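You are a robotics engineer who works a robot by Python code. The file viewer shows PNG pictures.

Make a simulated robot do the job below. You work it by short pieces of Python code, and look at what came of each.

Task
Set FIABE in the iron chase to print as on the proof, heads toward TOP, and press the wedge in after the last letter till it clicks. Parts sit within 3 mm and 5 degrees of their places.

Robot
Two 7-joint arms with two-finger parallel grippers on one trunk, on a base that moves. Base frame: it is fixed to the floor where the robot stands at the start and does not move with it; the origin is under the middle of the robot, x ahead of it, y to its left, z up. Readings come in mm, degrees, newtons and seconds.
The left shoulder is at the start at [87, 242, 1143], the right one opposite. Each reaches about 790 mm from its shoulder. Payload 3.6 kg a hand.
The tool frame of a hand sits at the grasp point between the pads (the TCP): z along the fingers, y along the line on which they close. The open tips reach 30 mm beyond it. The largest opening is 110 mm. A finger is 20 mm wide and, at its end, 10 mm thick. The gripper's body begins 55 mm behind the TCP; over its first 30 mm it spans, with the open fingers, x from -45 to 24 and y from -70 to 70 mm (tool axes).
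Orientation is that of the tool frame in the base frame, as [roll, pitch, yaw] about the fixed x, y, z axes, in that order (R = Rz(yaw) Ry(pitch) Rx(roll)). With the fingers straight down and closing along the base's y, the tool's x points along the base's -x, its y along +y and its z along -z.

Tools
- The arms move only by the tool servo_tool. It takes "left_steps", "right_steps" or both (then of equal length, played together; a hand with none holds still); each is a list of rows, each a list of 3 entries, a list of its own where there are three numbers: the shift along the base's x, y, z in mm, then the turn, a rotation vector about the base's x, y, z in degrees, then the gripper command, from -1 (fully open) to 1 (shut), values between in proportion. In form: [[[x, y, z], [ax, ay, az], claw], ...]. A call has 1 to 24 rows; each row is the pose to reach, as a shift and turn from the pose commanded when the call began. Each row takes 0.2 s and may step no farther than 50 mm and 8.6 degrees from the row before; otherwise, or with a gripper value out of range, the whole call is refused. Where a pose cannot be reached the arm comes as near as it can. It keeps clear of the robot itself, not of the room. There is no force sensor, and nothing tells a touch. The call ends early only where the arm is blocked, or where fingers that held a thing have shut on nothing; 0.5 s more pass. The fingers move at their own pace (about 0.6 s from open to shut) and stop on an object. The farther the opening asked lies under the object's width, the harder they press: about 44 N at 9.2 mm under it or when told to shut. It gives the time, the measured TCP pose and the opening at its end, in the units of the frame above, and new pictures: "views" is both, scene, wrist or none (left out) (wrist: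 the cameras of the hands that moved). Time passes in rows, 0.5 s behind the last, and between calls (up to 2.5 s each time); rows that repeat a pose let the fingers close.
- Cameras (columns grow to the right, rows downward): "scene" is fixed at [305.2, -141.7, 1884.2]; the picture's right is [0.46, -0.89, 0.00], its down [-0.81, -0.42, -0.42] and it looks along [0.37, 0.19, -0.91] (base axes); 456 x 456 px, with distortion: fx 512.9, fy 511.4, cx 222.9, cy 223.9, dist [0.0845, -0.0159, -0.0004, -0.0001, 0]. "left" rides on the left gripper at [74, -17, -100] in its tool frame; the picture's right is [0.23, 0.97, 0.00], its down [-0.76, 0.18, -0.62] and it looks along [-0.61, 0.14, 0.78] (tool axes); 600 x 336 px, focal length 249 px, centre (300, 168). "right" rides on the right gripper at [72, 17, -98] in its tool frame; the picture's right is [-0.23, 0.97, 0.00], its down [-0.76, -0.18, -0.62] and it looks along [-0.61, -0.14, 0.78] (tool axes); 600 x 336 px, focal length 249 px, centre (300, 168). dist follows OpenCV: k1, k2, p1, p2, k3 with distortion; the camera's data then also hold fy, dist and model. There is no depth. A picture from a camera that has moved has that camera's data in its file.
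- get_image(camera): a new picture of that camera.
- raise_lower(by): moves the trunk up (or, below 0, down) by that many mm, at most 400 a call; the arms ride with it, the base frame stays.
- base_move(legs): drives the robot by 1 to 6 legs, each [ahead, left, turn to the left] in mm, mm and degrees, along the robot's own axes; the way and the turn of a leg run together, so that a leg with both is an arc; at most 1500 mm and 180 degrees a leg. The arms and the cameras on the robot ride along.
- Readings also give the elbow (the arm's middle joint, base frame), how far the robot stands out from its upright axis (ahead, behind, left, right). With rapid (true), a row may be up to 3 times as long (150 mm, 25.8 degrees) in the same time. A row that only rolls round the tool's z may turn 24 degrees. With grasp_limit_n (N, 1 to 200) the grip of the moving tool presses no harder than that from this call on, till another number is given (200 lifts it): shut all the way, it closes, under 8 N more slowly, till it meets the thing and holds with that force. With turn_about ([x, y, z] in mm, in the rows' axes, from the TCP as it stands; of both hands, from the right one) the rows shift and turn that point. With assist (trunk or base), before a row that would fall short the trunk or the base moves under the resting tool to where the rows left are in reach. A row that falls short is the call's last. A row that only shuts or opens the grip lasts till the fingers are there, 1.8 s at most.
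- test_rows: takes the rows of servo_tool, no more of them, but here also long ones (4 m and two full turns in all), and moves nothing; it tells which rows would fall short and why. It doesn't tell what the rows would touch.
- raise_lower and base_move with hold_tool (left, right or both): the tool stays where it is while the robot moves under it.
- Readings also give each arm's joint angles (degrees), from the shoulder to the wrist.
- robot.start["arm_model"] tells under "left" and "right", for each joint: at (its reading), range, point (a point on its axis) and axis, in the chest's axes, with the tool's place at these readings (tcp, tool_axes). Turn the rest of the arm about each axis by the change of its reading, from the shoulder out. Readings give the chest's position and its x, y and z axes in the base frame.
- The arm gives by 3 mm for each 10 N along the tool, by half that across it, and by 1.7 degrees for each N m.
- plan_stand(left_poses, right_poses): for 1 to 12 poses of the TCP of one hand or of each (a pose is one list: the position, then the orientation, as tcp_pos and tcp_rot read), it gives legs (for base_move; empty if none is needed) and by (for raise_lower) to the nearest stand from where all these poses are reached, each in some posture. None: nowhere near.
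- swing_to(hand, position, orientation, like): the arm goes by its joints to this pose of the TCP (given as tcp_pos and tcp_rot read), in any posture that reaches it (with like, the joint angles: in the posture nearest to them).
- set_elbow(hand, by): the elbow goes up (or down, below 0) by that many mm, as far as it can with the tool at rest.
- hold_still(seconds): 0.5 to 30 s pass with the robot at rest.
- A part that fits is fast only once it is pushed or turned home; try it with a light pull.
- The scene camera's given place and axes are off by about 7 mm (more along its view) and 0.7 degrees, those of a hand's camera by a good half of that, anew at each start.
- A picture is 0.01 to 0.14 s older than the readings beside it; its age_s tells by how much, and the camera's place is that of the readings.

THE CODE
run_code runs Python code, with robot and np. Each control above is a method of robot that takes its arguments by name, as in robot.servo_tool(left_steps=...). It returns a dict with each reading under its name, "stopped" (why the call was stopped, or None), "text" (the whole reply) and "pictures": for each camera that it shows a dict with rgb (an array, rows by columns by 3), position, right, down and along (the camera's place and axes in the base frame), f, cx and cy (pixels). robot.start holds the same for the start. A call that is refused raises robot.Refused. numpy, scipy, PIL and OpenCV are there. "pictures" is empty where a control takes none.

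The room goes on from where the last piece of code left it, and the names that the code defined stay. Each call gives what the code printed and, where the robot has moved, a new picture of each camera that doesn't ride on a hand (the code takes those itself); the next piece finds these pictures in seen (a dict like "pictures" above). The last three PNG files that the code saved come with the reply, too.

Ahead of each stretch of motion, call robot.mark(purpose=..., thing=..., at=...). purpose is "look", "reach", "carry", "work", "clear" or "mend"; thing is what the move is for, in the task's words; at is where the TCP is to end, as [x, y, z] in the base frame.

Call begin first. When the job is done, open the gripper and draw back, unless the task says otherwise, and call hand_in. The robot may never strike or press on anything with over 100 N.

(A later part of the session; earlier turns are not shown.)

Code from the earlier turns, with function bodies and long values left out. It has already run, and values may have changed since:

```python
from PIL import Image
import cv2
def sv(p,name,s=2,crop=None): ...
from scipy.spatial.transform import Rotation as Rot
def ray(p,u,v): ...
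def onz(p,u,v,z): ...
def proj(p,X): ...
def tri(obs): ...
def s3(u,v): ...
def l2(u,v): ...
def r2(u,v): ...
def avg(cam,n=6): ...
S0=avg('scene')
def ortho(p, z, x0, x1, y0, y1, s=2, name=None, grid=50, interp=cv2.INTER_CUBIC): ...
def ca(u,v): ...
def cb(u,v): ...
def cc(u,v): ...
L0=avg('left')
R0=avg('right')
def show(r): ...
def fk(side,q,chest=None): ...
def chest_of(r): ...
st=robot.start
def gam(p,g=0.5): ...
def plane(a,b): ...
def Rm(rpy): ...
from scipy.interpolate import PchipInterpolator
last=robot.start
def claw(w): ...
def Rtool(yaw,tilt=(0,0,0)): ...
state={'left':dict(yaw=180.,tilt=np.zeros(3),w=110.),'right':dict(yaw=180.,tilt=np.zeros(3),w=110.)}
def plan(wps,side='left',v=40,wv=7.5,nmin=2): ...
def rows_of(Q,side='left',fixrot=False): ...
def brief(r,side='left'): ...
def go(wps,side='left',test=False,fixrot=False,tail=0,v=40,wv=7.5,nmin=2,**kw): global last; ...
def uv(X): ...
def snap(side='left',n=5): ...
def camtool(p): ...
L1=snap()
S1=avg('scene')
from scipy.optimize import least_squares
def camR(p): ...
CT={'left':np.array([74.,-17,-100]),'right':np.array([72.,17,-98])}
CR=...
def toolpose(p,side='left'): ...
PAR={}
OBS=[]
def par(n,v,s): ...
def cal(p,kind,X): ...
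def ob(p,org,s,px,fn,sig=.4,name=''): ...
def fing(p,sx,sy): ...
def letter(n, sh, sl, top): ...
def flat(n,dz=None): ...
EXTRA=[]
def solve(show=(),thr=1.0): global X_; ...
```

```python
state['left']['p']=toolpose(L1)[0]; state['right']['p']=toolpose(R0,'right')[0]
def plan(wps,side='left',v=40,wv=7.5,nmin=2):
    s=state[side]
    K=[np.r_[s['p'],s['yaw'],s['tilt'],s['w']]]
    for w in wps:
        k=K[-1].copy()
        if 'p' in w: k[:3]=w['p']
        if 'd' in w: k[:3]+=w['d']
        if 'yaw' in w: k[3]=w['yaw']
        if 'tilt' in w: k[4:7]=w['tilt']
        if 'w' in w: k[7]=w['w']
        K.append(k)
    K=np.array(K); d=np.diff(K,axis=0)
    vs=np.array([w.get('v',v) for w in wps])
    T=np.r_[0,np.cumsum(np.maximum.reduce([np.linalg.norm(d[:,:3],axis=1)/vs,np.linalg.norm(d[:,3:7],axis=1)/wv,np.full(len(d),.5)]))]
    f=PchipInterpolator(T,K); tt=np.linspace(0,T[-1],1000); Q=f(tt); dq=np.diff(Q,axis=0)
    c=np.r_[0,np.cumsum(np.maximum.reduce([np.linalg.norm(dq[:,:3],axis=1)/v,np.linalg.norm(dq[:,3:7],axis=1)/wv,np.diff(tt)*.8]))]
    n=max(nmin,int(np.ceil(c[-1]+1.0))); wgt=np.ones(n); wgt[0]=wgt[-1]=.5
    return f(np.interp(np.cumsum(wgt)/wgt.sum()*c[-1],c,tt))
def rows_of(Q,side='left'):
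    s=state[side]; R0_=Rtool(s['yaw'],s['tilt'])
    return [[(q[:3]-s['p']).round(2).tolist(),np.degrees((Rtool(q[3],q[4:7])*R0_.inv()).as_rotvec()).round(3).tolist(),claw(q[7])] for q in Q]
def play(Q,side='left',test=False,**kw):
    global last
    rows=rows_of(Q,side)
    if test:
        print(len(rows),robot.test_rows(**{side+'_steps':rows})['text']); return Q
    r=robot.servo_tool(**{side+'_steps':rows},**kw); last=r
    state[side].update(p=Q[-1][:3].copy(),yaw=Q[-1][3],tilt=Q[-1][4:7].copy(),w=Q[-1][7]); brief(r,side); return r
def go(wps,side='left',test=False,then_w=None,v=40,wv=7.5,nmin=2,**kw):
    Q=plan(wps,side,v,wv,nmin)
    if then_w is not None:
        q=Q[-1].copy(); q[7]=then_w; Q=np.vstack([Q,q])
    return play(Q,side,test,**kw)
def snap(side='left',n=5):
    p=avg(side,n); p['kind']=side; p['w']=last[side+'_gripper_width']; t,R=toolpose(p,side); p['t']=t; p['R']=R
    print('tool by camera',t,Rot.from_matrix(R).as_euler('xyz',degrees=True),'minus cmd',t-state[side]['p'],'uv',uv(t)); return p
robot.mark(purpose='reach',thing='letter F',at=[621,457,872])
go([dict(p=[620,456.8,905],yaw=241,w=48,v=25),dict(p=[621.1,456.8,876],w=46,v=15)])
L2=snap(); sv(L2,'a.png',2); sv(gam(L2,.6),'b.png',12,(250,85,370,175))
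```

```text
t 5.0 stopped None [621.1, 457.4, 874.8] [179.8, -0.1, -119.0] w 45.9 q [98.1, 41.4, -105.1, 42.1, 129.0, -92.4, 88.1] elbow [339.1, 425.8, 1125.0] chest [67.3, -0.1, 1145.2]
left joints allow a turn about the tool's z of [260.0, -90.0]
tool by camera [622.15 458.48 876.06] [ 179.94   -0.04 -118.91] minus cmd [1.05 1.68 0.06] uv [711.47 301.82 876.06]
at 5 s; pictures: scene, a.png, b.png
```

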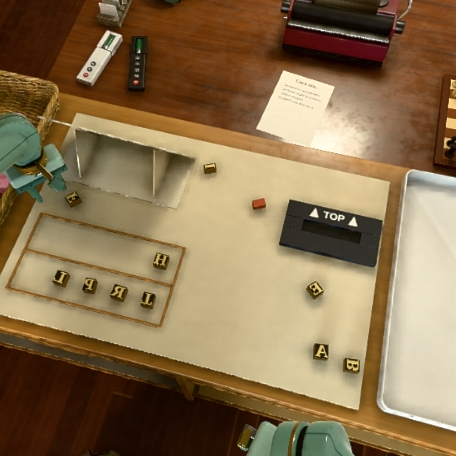

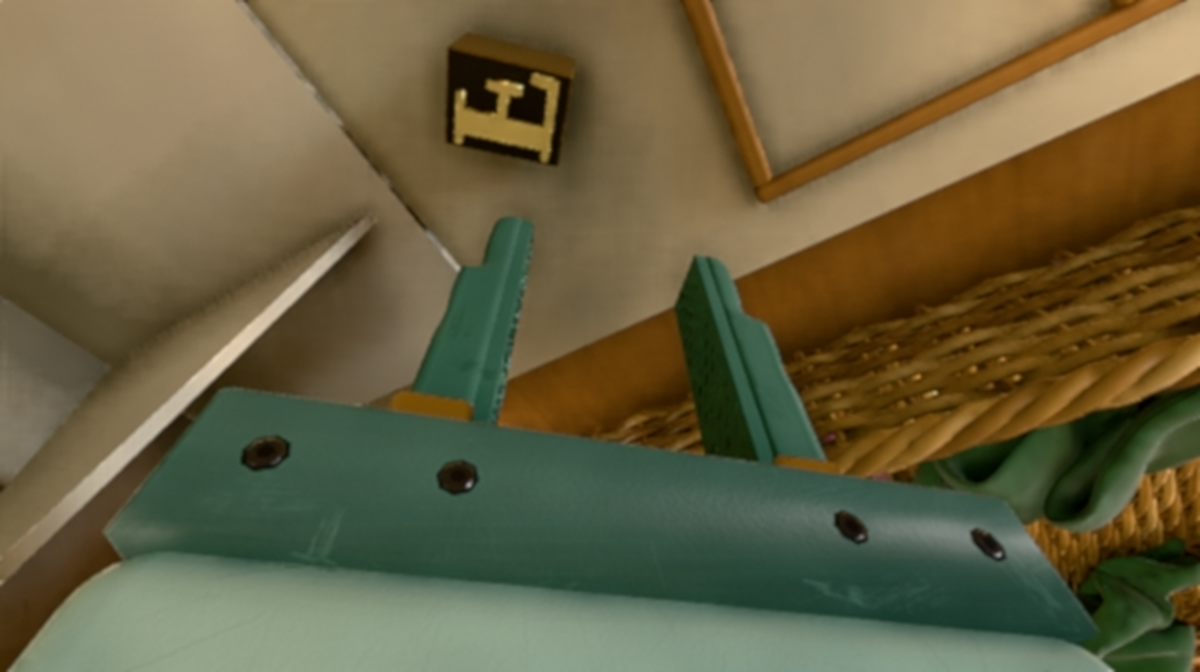

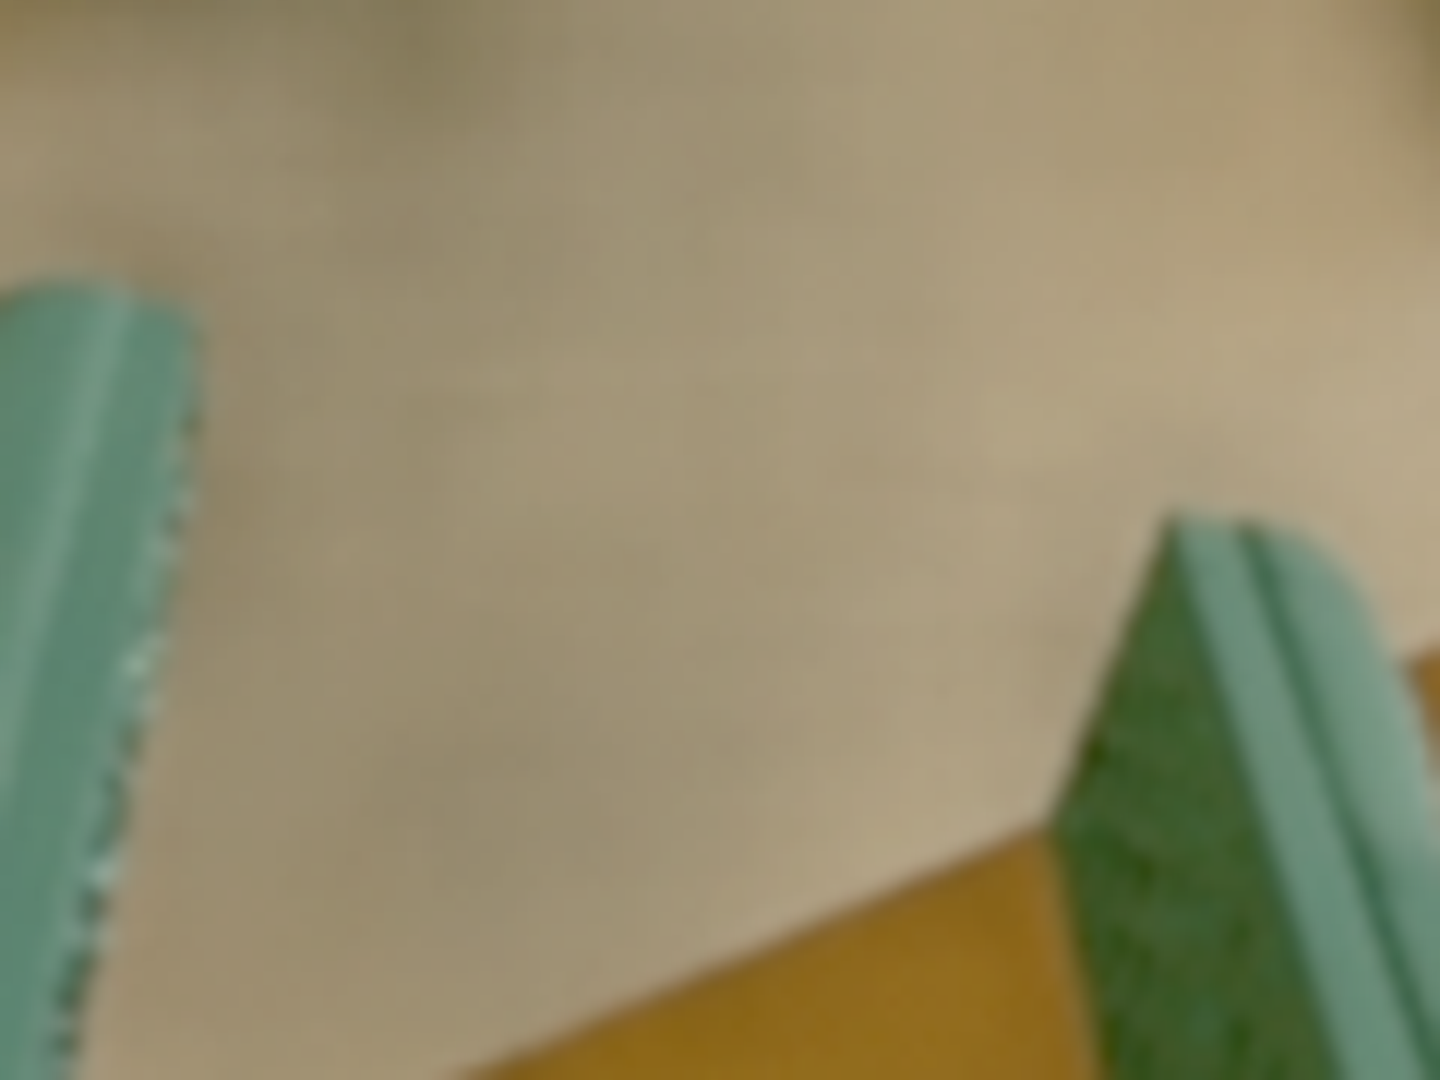

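```python
S2=avg('scene'); S2['kind']='scene'
L2b=snap(); print(np.abs(L2b['rgb'].astype(int)-L2['rgb']).mean())
sv(gam(L2b,.6),'a.png',12,(175,5,305,125)); sv(gam(L2b,.6),'b.png',12,(340,60,420,120))
d=np.abs(S2['rgb'].astype(int)-S1['rgb']).clip(0,60)*4
im=np.hstack([cv2.resize(d.astype(np.uint8),None,fx=2,fy=2),cv2.resize(gam(S2,.7)['rgb'][110:224,0:100],None,fx=8,fy=8,interpolation=cv2.INTER_LANCZOS4)]); Image.fromarray(im).save('c.png')
```

```text
tool by camera [622.15 458.48 876.06] [ 179.94   -0.04 -118.91] minus cmd [1.05 1.68 0.06] uv [711.47 301.82 876.06]
2.3800810185185184
at 5 s; pictures: a.png, b.png, c.png
```

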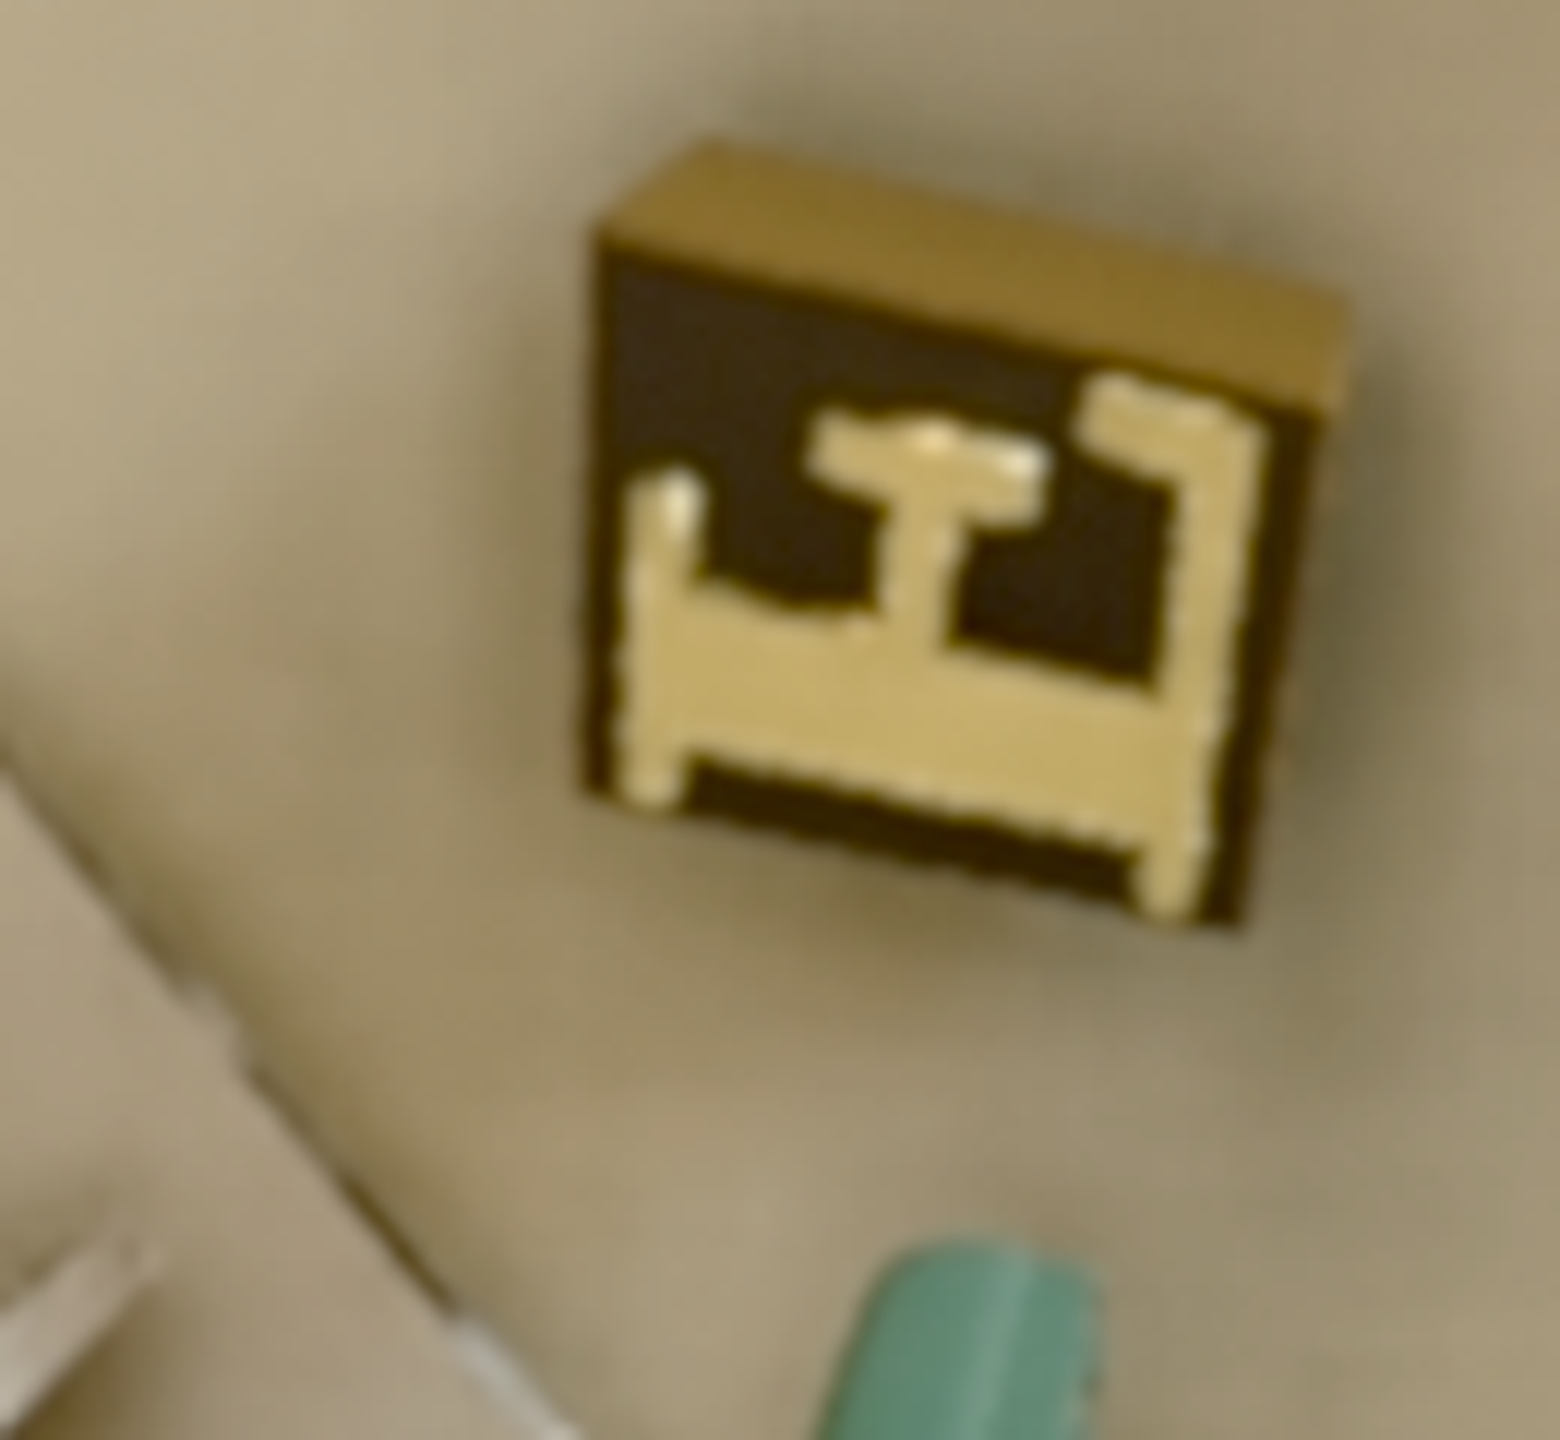

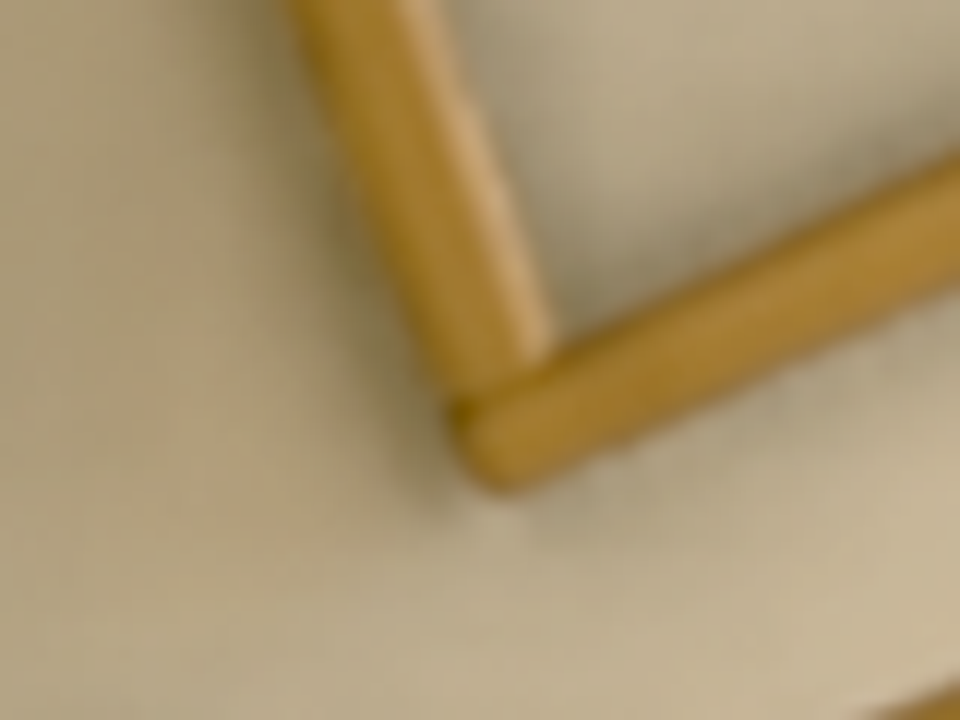

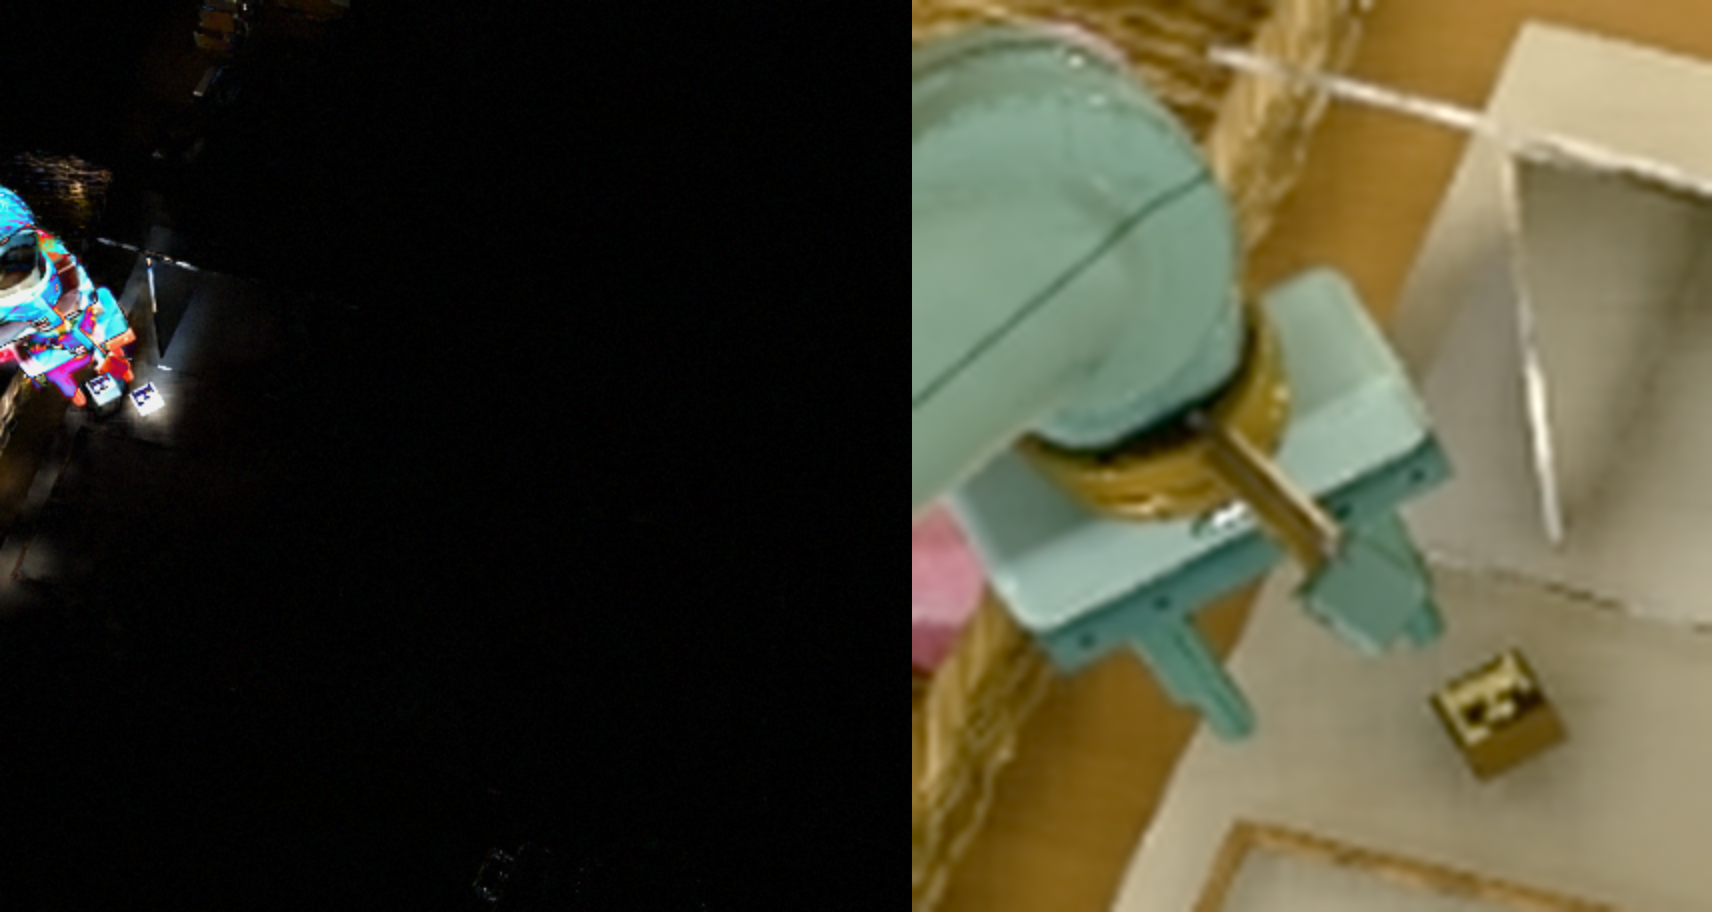

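```python
def reg(p,name,cmd=None):
    p['name']=name; par('n'+name,np.zeros(6),[.5,.5,.5,.07,.07,.07])
def toolX(p,X):
    t,R=toolpose(p,p['kind'])
    if 'name' in p and 'n'+p['name'] in X:
        e=X['n'+p['name']]; t=t+e[:3]; R=Rot.from_rotvec(np.radians(e[3:])).as_matrix()@R
    return t,R
_tp=toolpose
def toolpose(p,side='left'):
    if '_tp' not in p: p['_tp']=_tp(p,side)
    return p['_tp']
def cal(p,kind=None,X=None):
    kind=kind or p['kind']; X=X or X_
    q=dict(p); e=X[kind]; dR=Rot.from_rotvec(np.radians(e[3:])).as_matrix()
    if kind=='scene': q['position']=p['position']+e[:3]; M=dR@camR(p)
    else:
        t,R=toolX(p,X); q['position']=t+R@(CT[kind]+e[:3]); M=R@dR@CR[kind]; q['cx']=p['cx']-.5; q['cy']=p['cy']-.5
    q['right'],q['down'],q['along']=M.T; return q
def fing(p,sx,sy):
    def f(X):
        t,R=toolX(p,X); return t+R@np.array([sx*X['fin'][0],sy*(p['w']/2+X['fin'][1]),X['fin'][2]])
    return f
for p,n in ((L0,'L0'),(L1,'L1'),(L2,'L2')): reg(p,n)
OBS[:]=[o for o in OBS if o[4]!='f']
ob(L0,(90,80),8,(938,152),fing(L0,1,-1),.3,'f');ob(L0,(90,80),8,(941,395),fing(L0,-1,-1),.5,'f');ob(L0,(370,120),8,(219,144),fing(L0,1,1),.3,'f');ob(L0,(370,120),8,(112,341),fing(L0,-1,1),.3,'f')
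ob(L1,(230,60),16,(445,783),fing(L1,1,-1),.4,'f');ob(L1,(320,50),12,(422,940),fing(L1,1,1),.4,'f');ob(L1,(320,50),12,(300,1265),fing(L1,-1,1),.8,'f')
ob(L2,(250,85),12,(203,306),fing(L2,1,-1),.4,'f');ob(L2,(250,85),12,(1168,508),fing(L2,1,1),.3,'f');ob(L2,(250,85),12,(1046,825),fing(L2,-1,1),.5,'f')
par('F2',[640,413,151,20],[20,20,20,5]); EXTRA.append(lambda X:(X['F2'][3]-X['F'][3])/.01)
for px,a in [((592,230),(-1,1,1)),((1332,420),(1,1,1)),((1246,935),(1,-1,1)),((579,796),(-1,-1,1)),((708,135),(-1,1,0)),((1358,293),(1,1,0))]: ob(L2,(175,5),12,px,letter('F2',*a),.4,'F2')
for px,a in [((1516-912,646),(-1,-1,1)),((1428-912,692),(1,-1,1)),((1481-912,781),(1,1,0)),((1568-912,737),(-1,1,0))]: ob(S2,(0,110),8,px,letter('F2',*a),.4,'F2s')
ob(L2,(340,60),12,(492,508),flat('c3','zc'),.8)
solve()
Sc=cal(S0)
print('card bottom right',uv(onz(Sc,*cb(1056,348)[1:],829)))
b0=onz(Sc,*cb(1056,348)[1:],829); b1=onz(Sc,*cb(104,100)[1:],829); n=np.cross(b1-b0,Sc['position']-b0); n/=np.linalg.norm(n); cardn=n; cardp=b0
o,d=ray(cal(R0),440+868/6-.5,40+1276/6-.5); t=((b0-o)@n)/(d@n); print('card top right',uv(o+t*d),uv(n))
print('support top',uv(tri([(Sc,*cb(326,178)[1:]),(cal(L1),100/2,422/2)])[0]),'foot',uv(tri([(Sc,*cb(364,468)[1:]),(cal(L1),404/2,153/2)])[0]))
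print(uv(np.r_[X_['F2'][:2],0]))
```

```text
scene [-0.82 -0.79 -3.52 -0.05 -0.47 -0.06] +- [5.08 4.63 3.7  0.24 0.27 0.15]
left [-0.57 -3.38  2.75 -0.49 -0.09  0.13] +- [0.53 0.42 0.89 0.15 0.17 0.1 ]
right [ 6.99 -1.08 -8.43  0.13 -0.38 -0.19] +- [0.69 0.52 1.01 0.15 0.2  0.13]
zm [829.79] +- [1.64]
H [21.82] +- [0.52]
body [26.82] +- [0.27]
fin [ 9.56  0.57 30.11] +- [0.1  0.19 0.68]
zc [3.01] +- [1.04]
F [621.11 457.19 151.06  19.98] +- [0.54 0.79 0.5  0.27]
c1 [472.23  83.06] +- [0.97 0.86]
c2 [651.24 125.65] +- [1.37 0.97]
c3 [573.79 457.04] +- [0.53 0.87]
c4 [393.69 414.48] +- [0.79 1.33]
m1 [ 512.56 -329.86] +- [2.12 1.77]
T [508.53 134.54 193.79  22.88] +- [1.05 0.84 1.06 0.55]
nL0 [-0.16  0.06 -0.07  0.01  0.02 -0.01] +- [0.49 0.48 0.49 0.07 0.07 0.07]
nL1 [ 0.15  0.47  0.28  0.02  0.   -0.01] +- [0.41 0.49 0.5  0.07 0.07 0.07]
nL2 [-0.12 -0.6  -0.34  0.01 -0.01  0.  ] +- [0.42 0.5  0.5  0.07 0.07 0.07]
F2 [632.51 408.17 151.5   19.98] +- [0.55 0.66 0.31 0.27]
rms 0.3 []
card bottom right [893.05  13.37 829.  ]
card top right [ 785.86   13.39 1010.47] [ 0.86 -0.03  0.51]
support top [814.81 254.29 964.9 ] foot [768.87 257.32 833.2 ]
[709.89 250.48   0.  ]
at 5 s; pictures: none, as the robot has not moved
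```

```python
robot.mark(purpose='reach',thing='letter F',at=[632,408,874])
go([dict(p=[623,447,893],v=20),dict(p=[631.5,411,893],yaw=241.5,v=25),dict(p=[632.1,407.6,874.5],v=12)])
L3=snap(); reg(L3,'L3'); sv(L3,'a.png',2); sv(gam(L3,.6),'b.png',12,(250,85,370,175))
```

```text
t 6.4 stopped None [630.7, 408.0, 875.7] [-180.0, 0.0, -118.6] w 45.9 q [99.7, 38.4, -108.0, 46.8, 129.2, -90.6, 95.2] elbow [346.6, 413.0, 1128.5] chest [67.2, -0.3, 1145.2]
left joints allow a turn about the tool's z of [270.0, -80.0]
tool by camera [631.02 407.48 873.99] [ 179.97    0.06 -118.45] minus cmd [-1.08 -0.12 -0.51] uv [708.27 250.15 873.99]
at 6 s; pictures: scene, a.png, b.png
```

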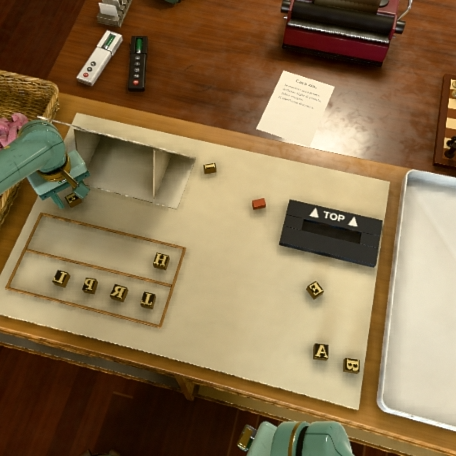

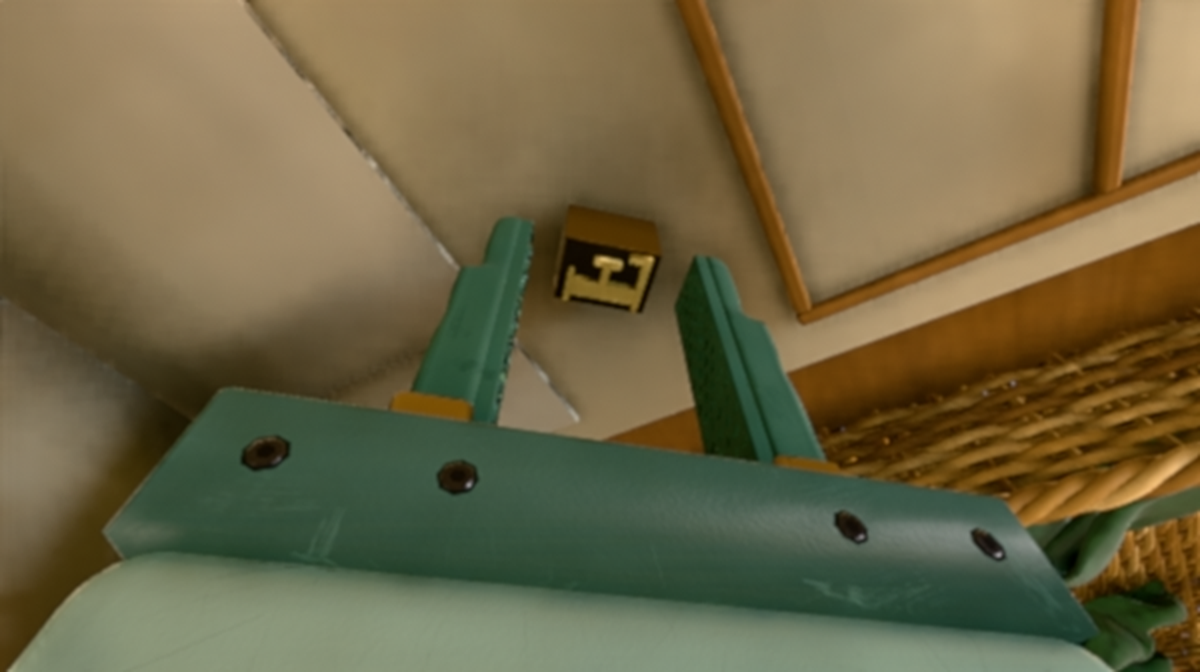

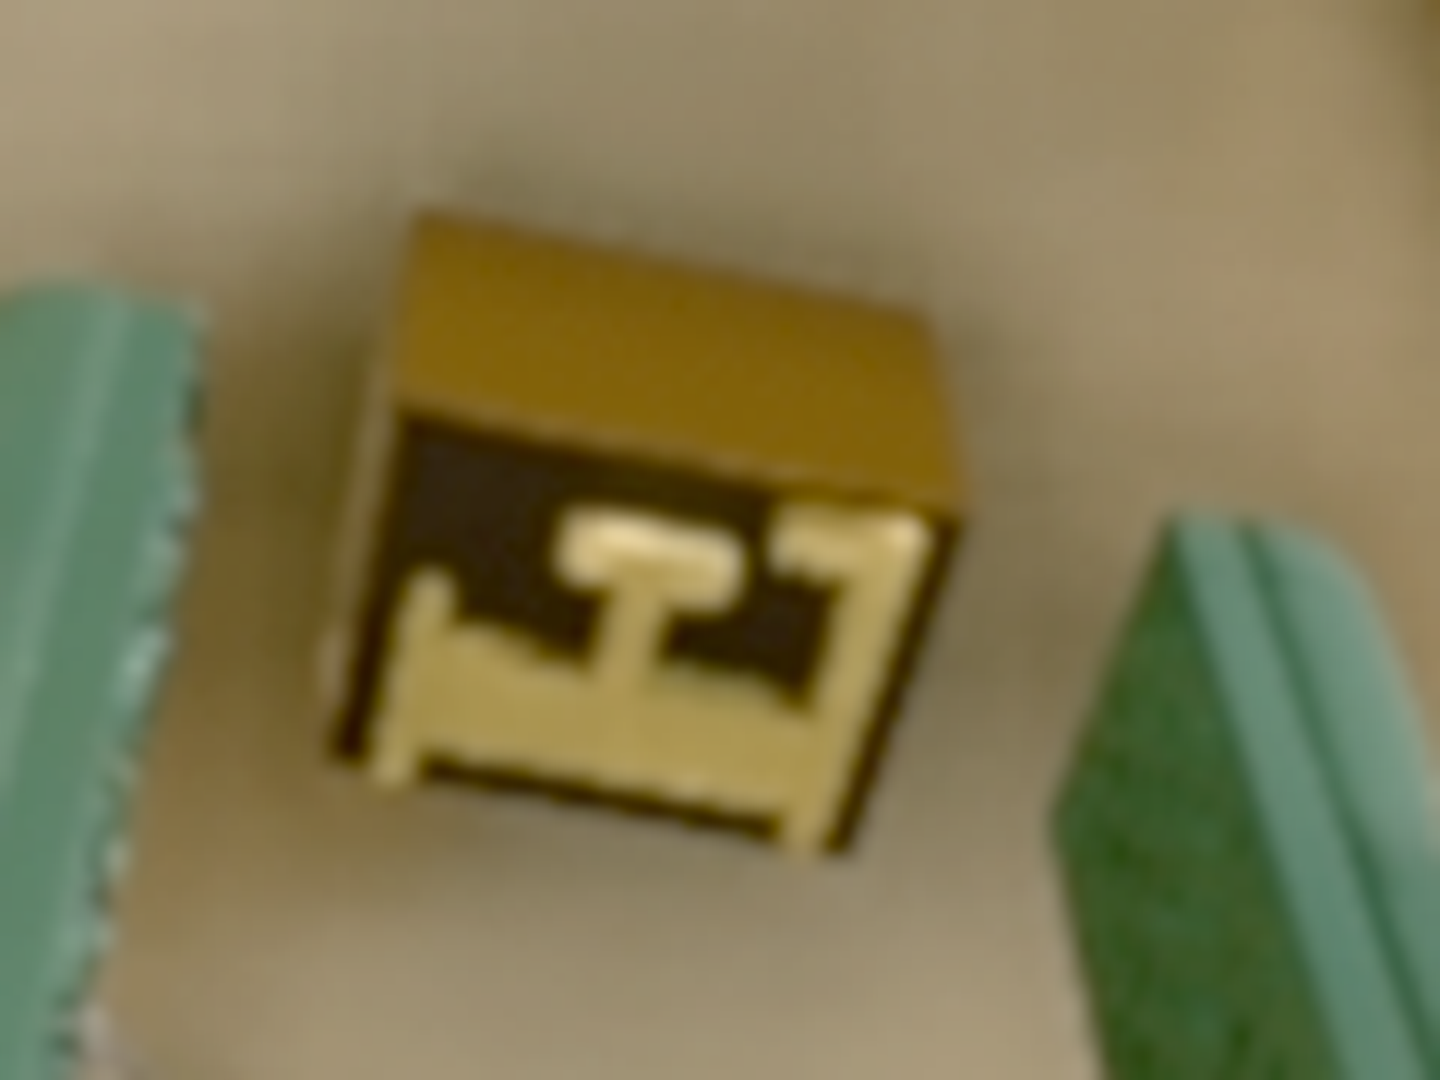

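```python
for px,a in [((396,406),(-1,1,1)),((973,516),(1,1,1)),((851,857),(1,-1,1)),((329,760),(-1,-1,1)),((416,205),(-1,1,0)),((928,313),(1,1,0))]: ob(L3,(250,85),12,px,letter('F2',*a),.4,'F3')
ob(L3,(0,0),2,(800,325),flat('c3','zc'),.8)
solve(['left','zm','H','body','fin','F2','nL3'])
def intool(p,n,top=1):
    t,R=toolX(p,X_); return R.T@(letter(n,0,0,top)(X_)-t)
print(intool(L3,'F2'),intool(L3,'F2',0))
```

```text
left [-0.68 -3.23  2.6  -0.44 -0.02  0.16] +- [0.53 0.4  0.89 0.14 0.17 0.1 ]
zm [828.48] +- [1.52]
H [21.55] +- [0.39]
body [27.01] +- [0.23]
fin [ 9.56  0.58 30.12] +- [0.1  0.19 0.68]
F2 [632.3  407.92 151.6   20.11] +- [0.47 0.67 0.26 0.22]
nL3 [ 0.66  0.45  0.71  0.   -0.   -0.  ] +- [0.4  0.46 0.54 0.07 0.07 0.07]
rms 0.29 [(46, 'F2', [0.2, -1.0])]
[-0.26 -0.56 24.66] [-0.23 -0.57 46.21]
at 6 s; pictures: none, as the robot has not moved
```

```python
q=np.r_[state['left']['p']+[0.4,0,-1.5],241.5,0,0,0,36]; q2=q.copy(); q2[7]=0
play(np.array([q,q2]),grasp_limit_n=30)
L4=snap(); reg(L4,'L4'); sv(gam(L4,.6),'b.png',12,(250,85,370,175))
if 20<last['left_gripper_width']<30:
    robot.mark(purpose='carry',thing='letter F',at=[838,-192,876])
    go([dict(d=[-3,-1,30],v=20),dict(p=[575,385,1095])])
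    L5=snap(); sv(L5,'a.png',2)
    off=np.array([249-1.7,-311,0])
    seq=[([838,-192,876],103.4),([861,153,873],213),([833,-176,876],103.4),([574,-222,873],112),([829,-156,876],103.4),([578,-286,873],202),([823,-132,876],103.4),([688,-162,873],152),([816,31,870],217)]
    rows=[]; pp=state['left']['p']; yy=241.5
    for p,y in seq:
        p=np.array(p)-off
        rows.append([((p+pp)/2+[0,0,40]-state['left']['p']).tolist(),[0,0,(y+yy)/2-241.5],1]); rows.append([(p-state['left']['p']).tolist(),[0,0,y-241.5],1]); pp,yy=p,y
    print(robot.test_rows(left_steps=rows)['text'])
```

```text
t 7.8 stopped None [630.3, 409.3, 873.3] [179.9, -0.1, -118.6] w 27.3 q [99.3, 38.1, -107.8, 46.1, 129.3, -90.6, 94.8] elbow [351.2, 410.0, 1125.7] chest [67.1, -0.4, 1145.2]
left joints allow a turn about the tool's z of [270.0, -80.0]
tool by camera [632.82 407.45 873.23] [ 179.87   -0.08 -118.43] minus cmd [ 0.32 -0.15  0.23] uv [710.01 249.7  873.23]
t 9.8 stopped None [574.7, 386.5, 1094.4] [179.9, 0.1, -118.4] w 27.3 q [128.6, 47.3, -111.0, 68.7, 147.9, -119.7, 121.1] elbow [294.2, 451.3, 1240.2] chest [67.2, -0.3, 1145.0]
left joints allow a turn about the tool's z of [320.0, -70.0]
tool by camera [ 575.44  386.15 1094.98] [ 179.79    0.02 -118.48] minus cmd [ 0.44  1.15 -0.02] uv [ 649.26  242.28 1094.98]
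every row is in reach
at 10 s; pictures: scene, b.png, a.png
```

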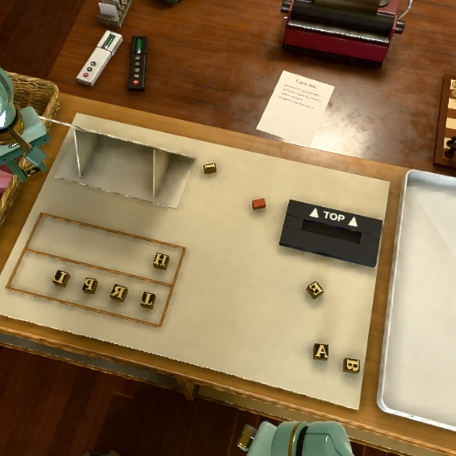

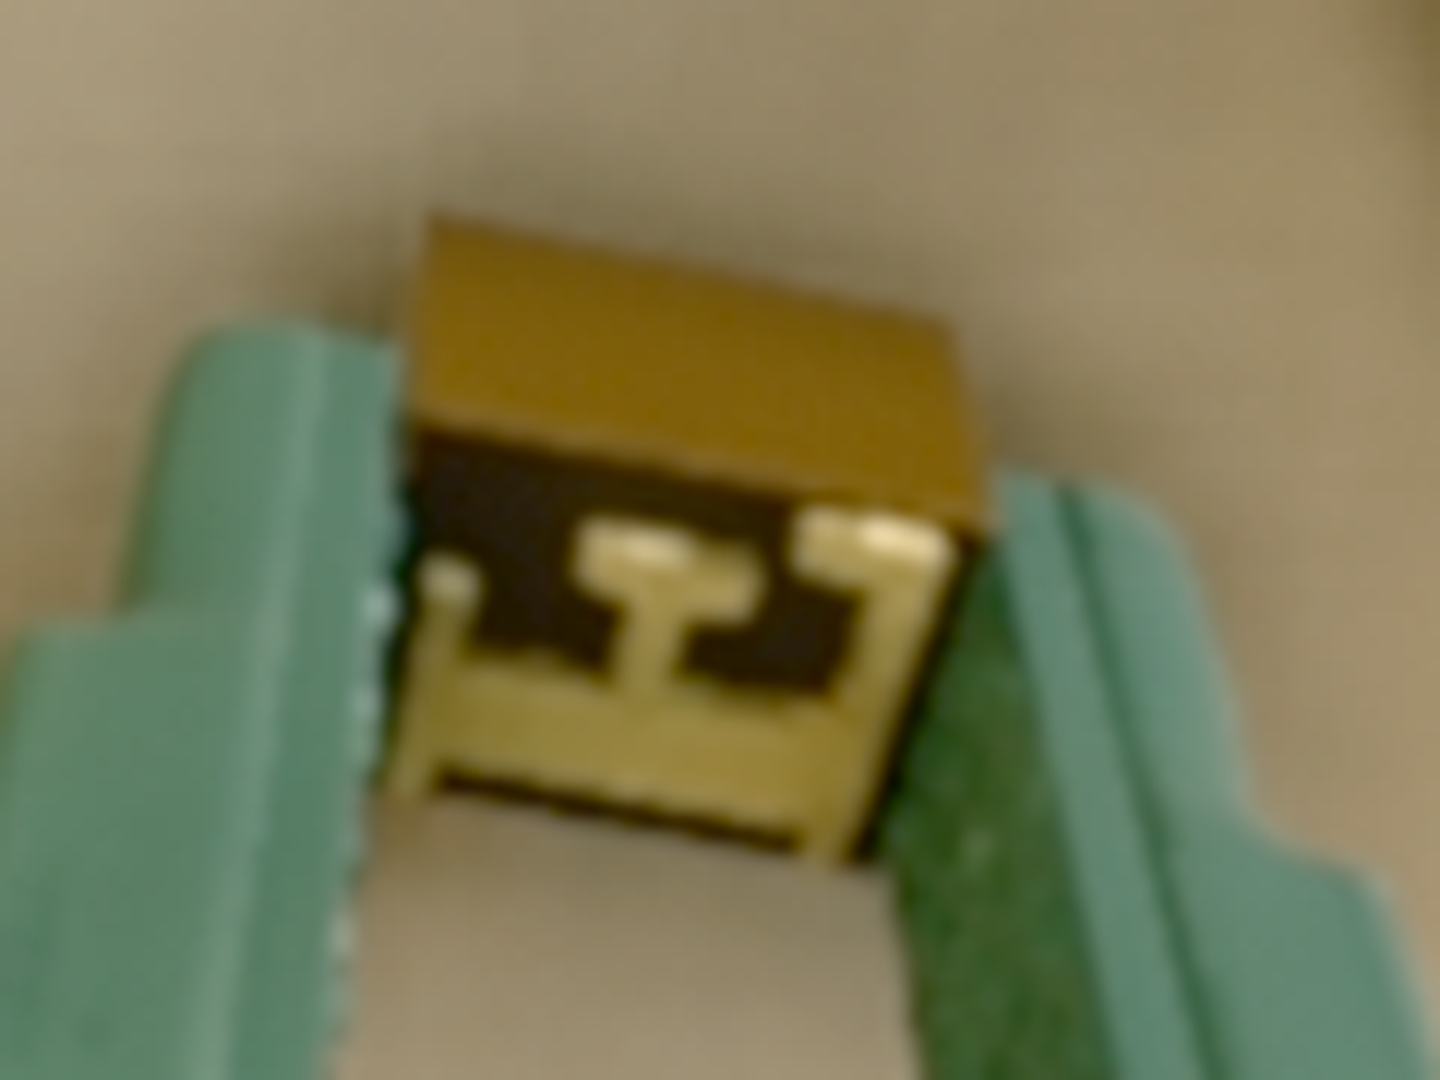

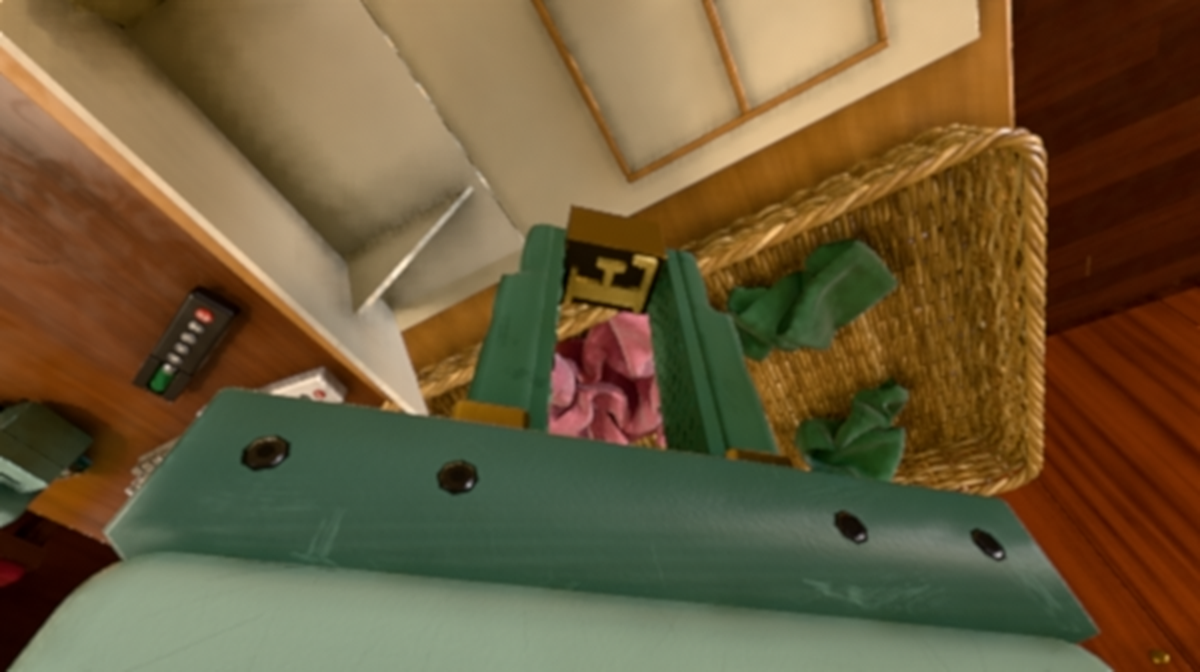

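```python
robot.mark(purpose='carry',thing='letter F',at=[838,-192,876])
r=robot.base_move(legs=[[185,-245,0]]); last=r; print(r['text'])
L6=snap(); sv(L6,'a.png',2); S3=avg('scene',3); S3['kind']='scene'; sv(gam(S3,.7),'b.png',3)
```

```text
clock: 12.6
left_tcp_pos: [758.0, 142.3, 1094.8]
left_tcp_rot: [179.8, -0.1, -118.4]
left_gripper_width: 27.3
left_joint angles: [128.7, 47.3, -111.0, 68.7, 148.0, -119.7, 121.2]
left_elbow: [477.4, 206.0, 1242.0]
right_tcp_pos: [533.6, -466.8, 1149.1]
right_tcp_rot: [180.0, -0.1, -179.8]
right_gripper_width: 110.1
right_joint angles: [127.3, 54.7, -77.4, 125.4, -108.1, 137.1, -154.1]
right_elbow: [448.8, -725.5, 1238.2]
trunk travel left (down, up): [-259.0, 504.0]
robot x, y, heading: [182.7, -246.2, 0.2]
stands out: [637.0, 317.0, 522.0, 547.0]
chest position: [252.1, -246.1, 1146.0]
chest axes: [[0.9822, 0.0034, -0.1876], [-0.0033, 1.0, 0.0006], [0.1876, 0.0001, 0.9822]]
tool by camera [ 759.29  140.95 1093.28] [ 179.69   -0.09 -118.24] minus cmd [ 184.29 -244.05   -1.72] uv [ 771.29  -38.85 1093.28]
at 13 s; pictures: scene, a.png, b.png
```

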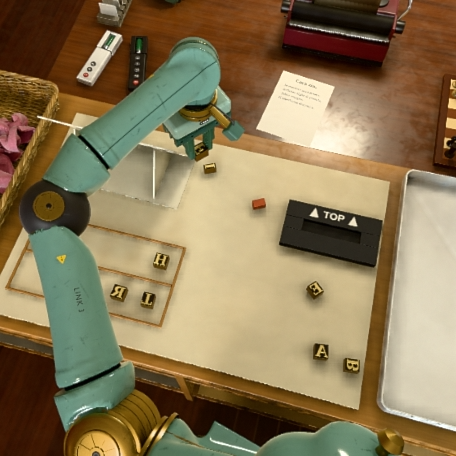

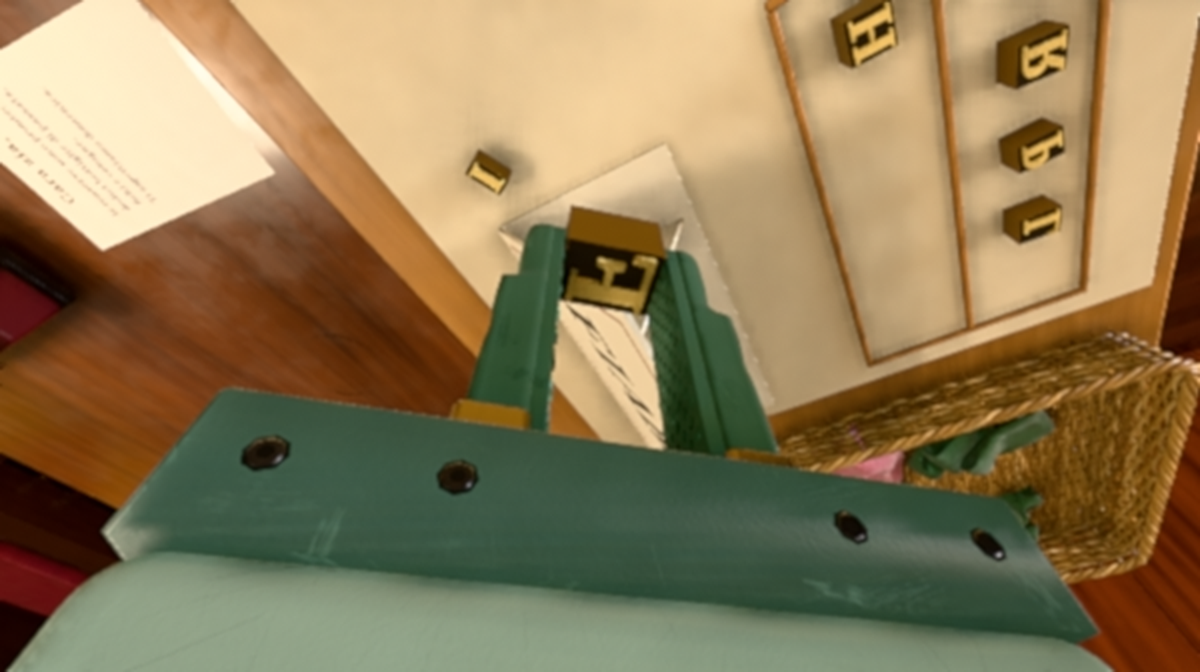

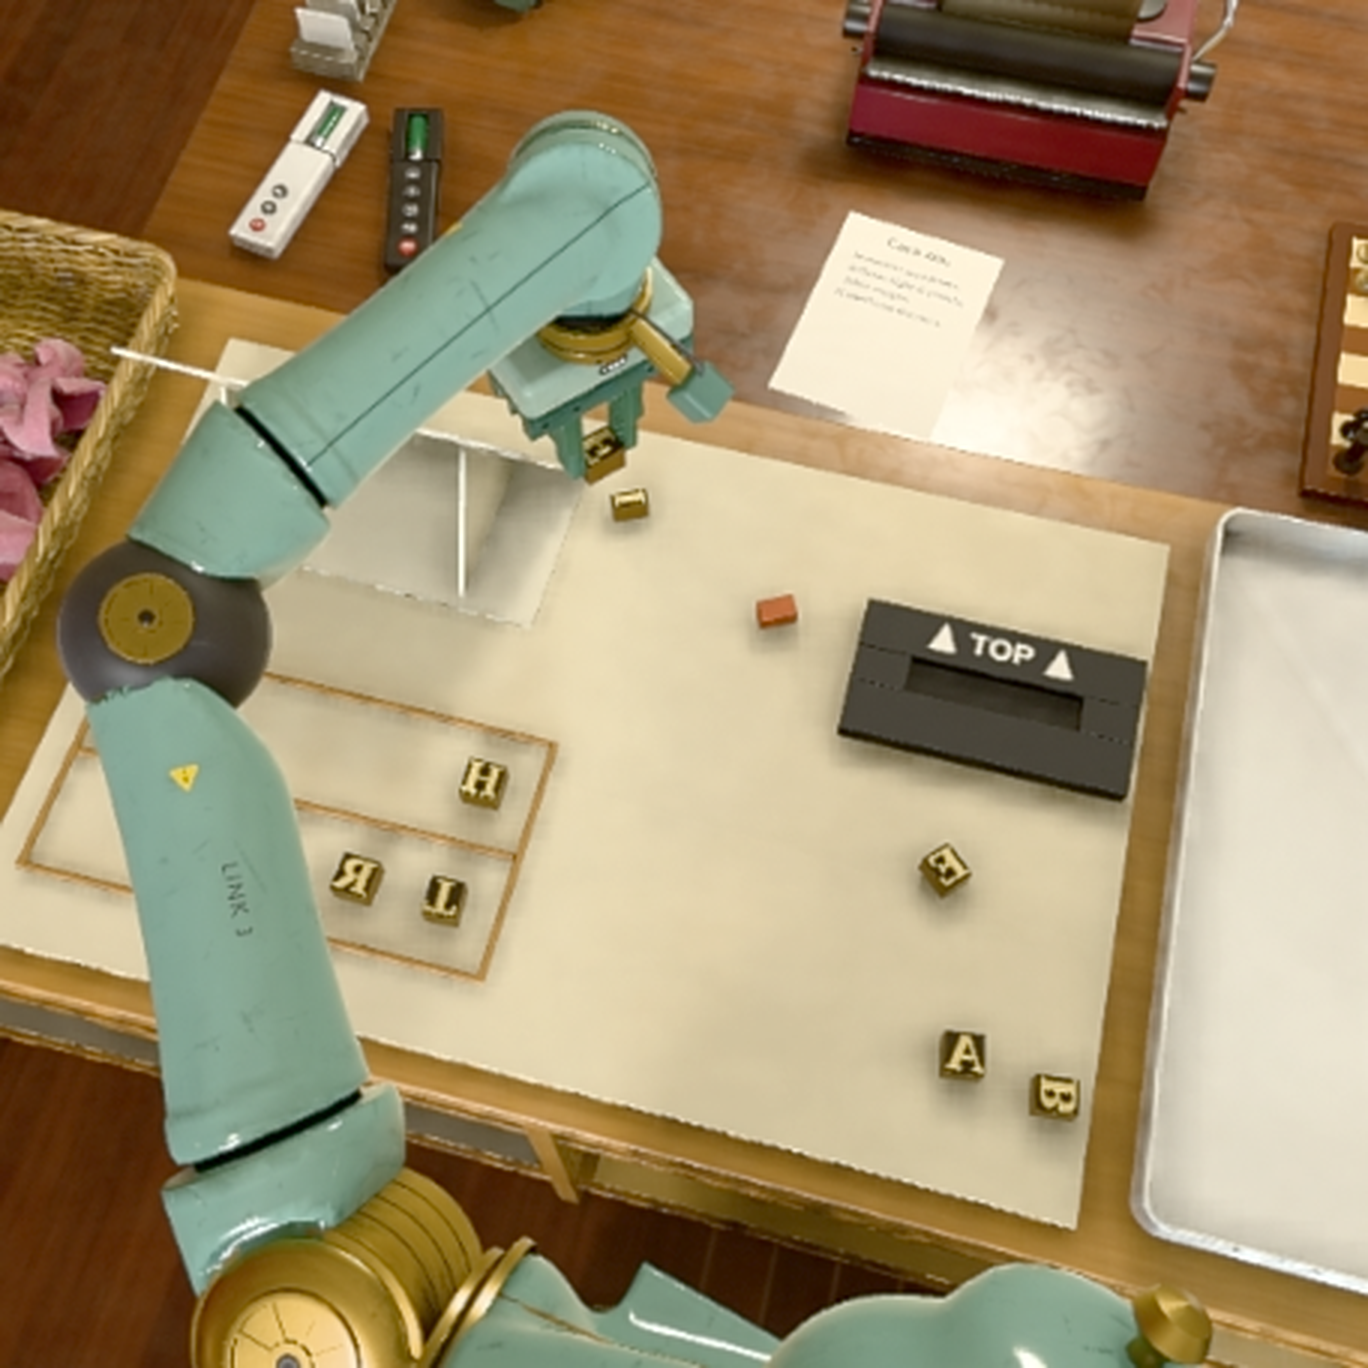

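```python
reg(L5,'L5');reg(L6,'L6')
Sc=cal(S3)
for z in [100,300,600,830,1000,1200]: print(z,onz(Sc,645/3-.33,1262/3-.33,z),uv(onz(Sc,645/3-.33,1262/3-.33,z)))
print('edge',[uv(onz(Sc,a/3,b/3,827)) for a,b in [(600,1135),(1200,1290),(700,1165)]],'low',[uv(onz(Sc,700/3,1212/3,z)) for z in (0,100)],uv(onz(Sc,575/3,1200/3,0)))
sv(gam(S3,.55),'a.png',8,(150,350,320,456)); sv(gam(L6,.7),'b.png',14,(215,55,295,125))
```

```text
100 [409.19 -67.13 100.  ] [ 382.49 -160.13  100.  ]
300 [397.54 -75.63 300.  ] [ 369.18 -165.7   300.  ]
600 [380.06 -88.38 600.  ] [ 349.23 -174.06  600.  ]
830 [366.66 -98.16 830.  ] [ 333.93 -180.46  830.  ]
1000 [ 356.76 -105.38 1000.  ] [ 322.63 -185.19 1000.  ]
1200 [ 345.11 -113.89 1200.  ] [ 309.32 -190.76 1200.  ]
edge [array([ 400.95, -132.95,  827.  ]), array([ 406.53, -521.19,  827.  ]), array([ 398.94, -201.16,  827.  ])] low [array([ 455.1 , -206.55,    0.  ]), array([ 444.94, -206.72,  100.  ])] [432.31 -63.87   0.  ]
at 13 s; pictures: a.png, b.png
```

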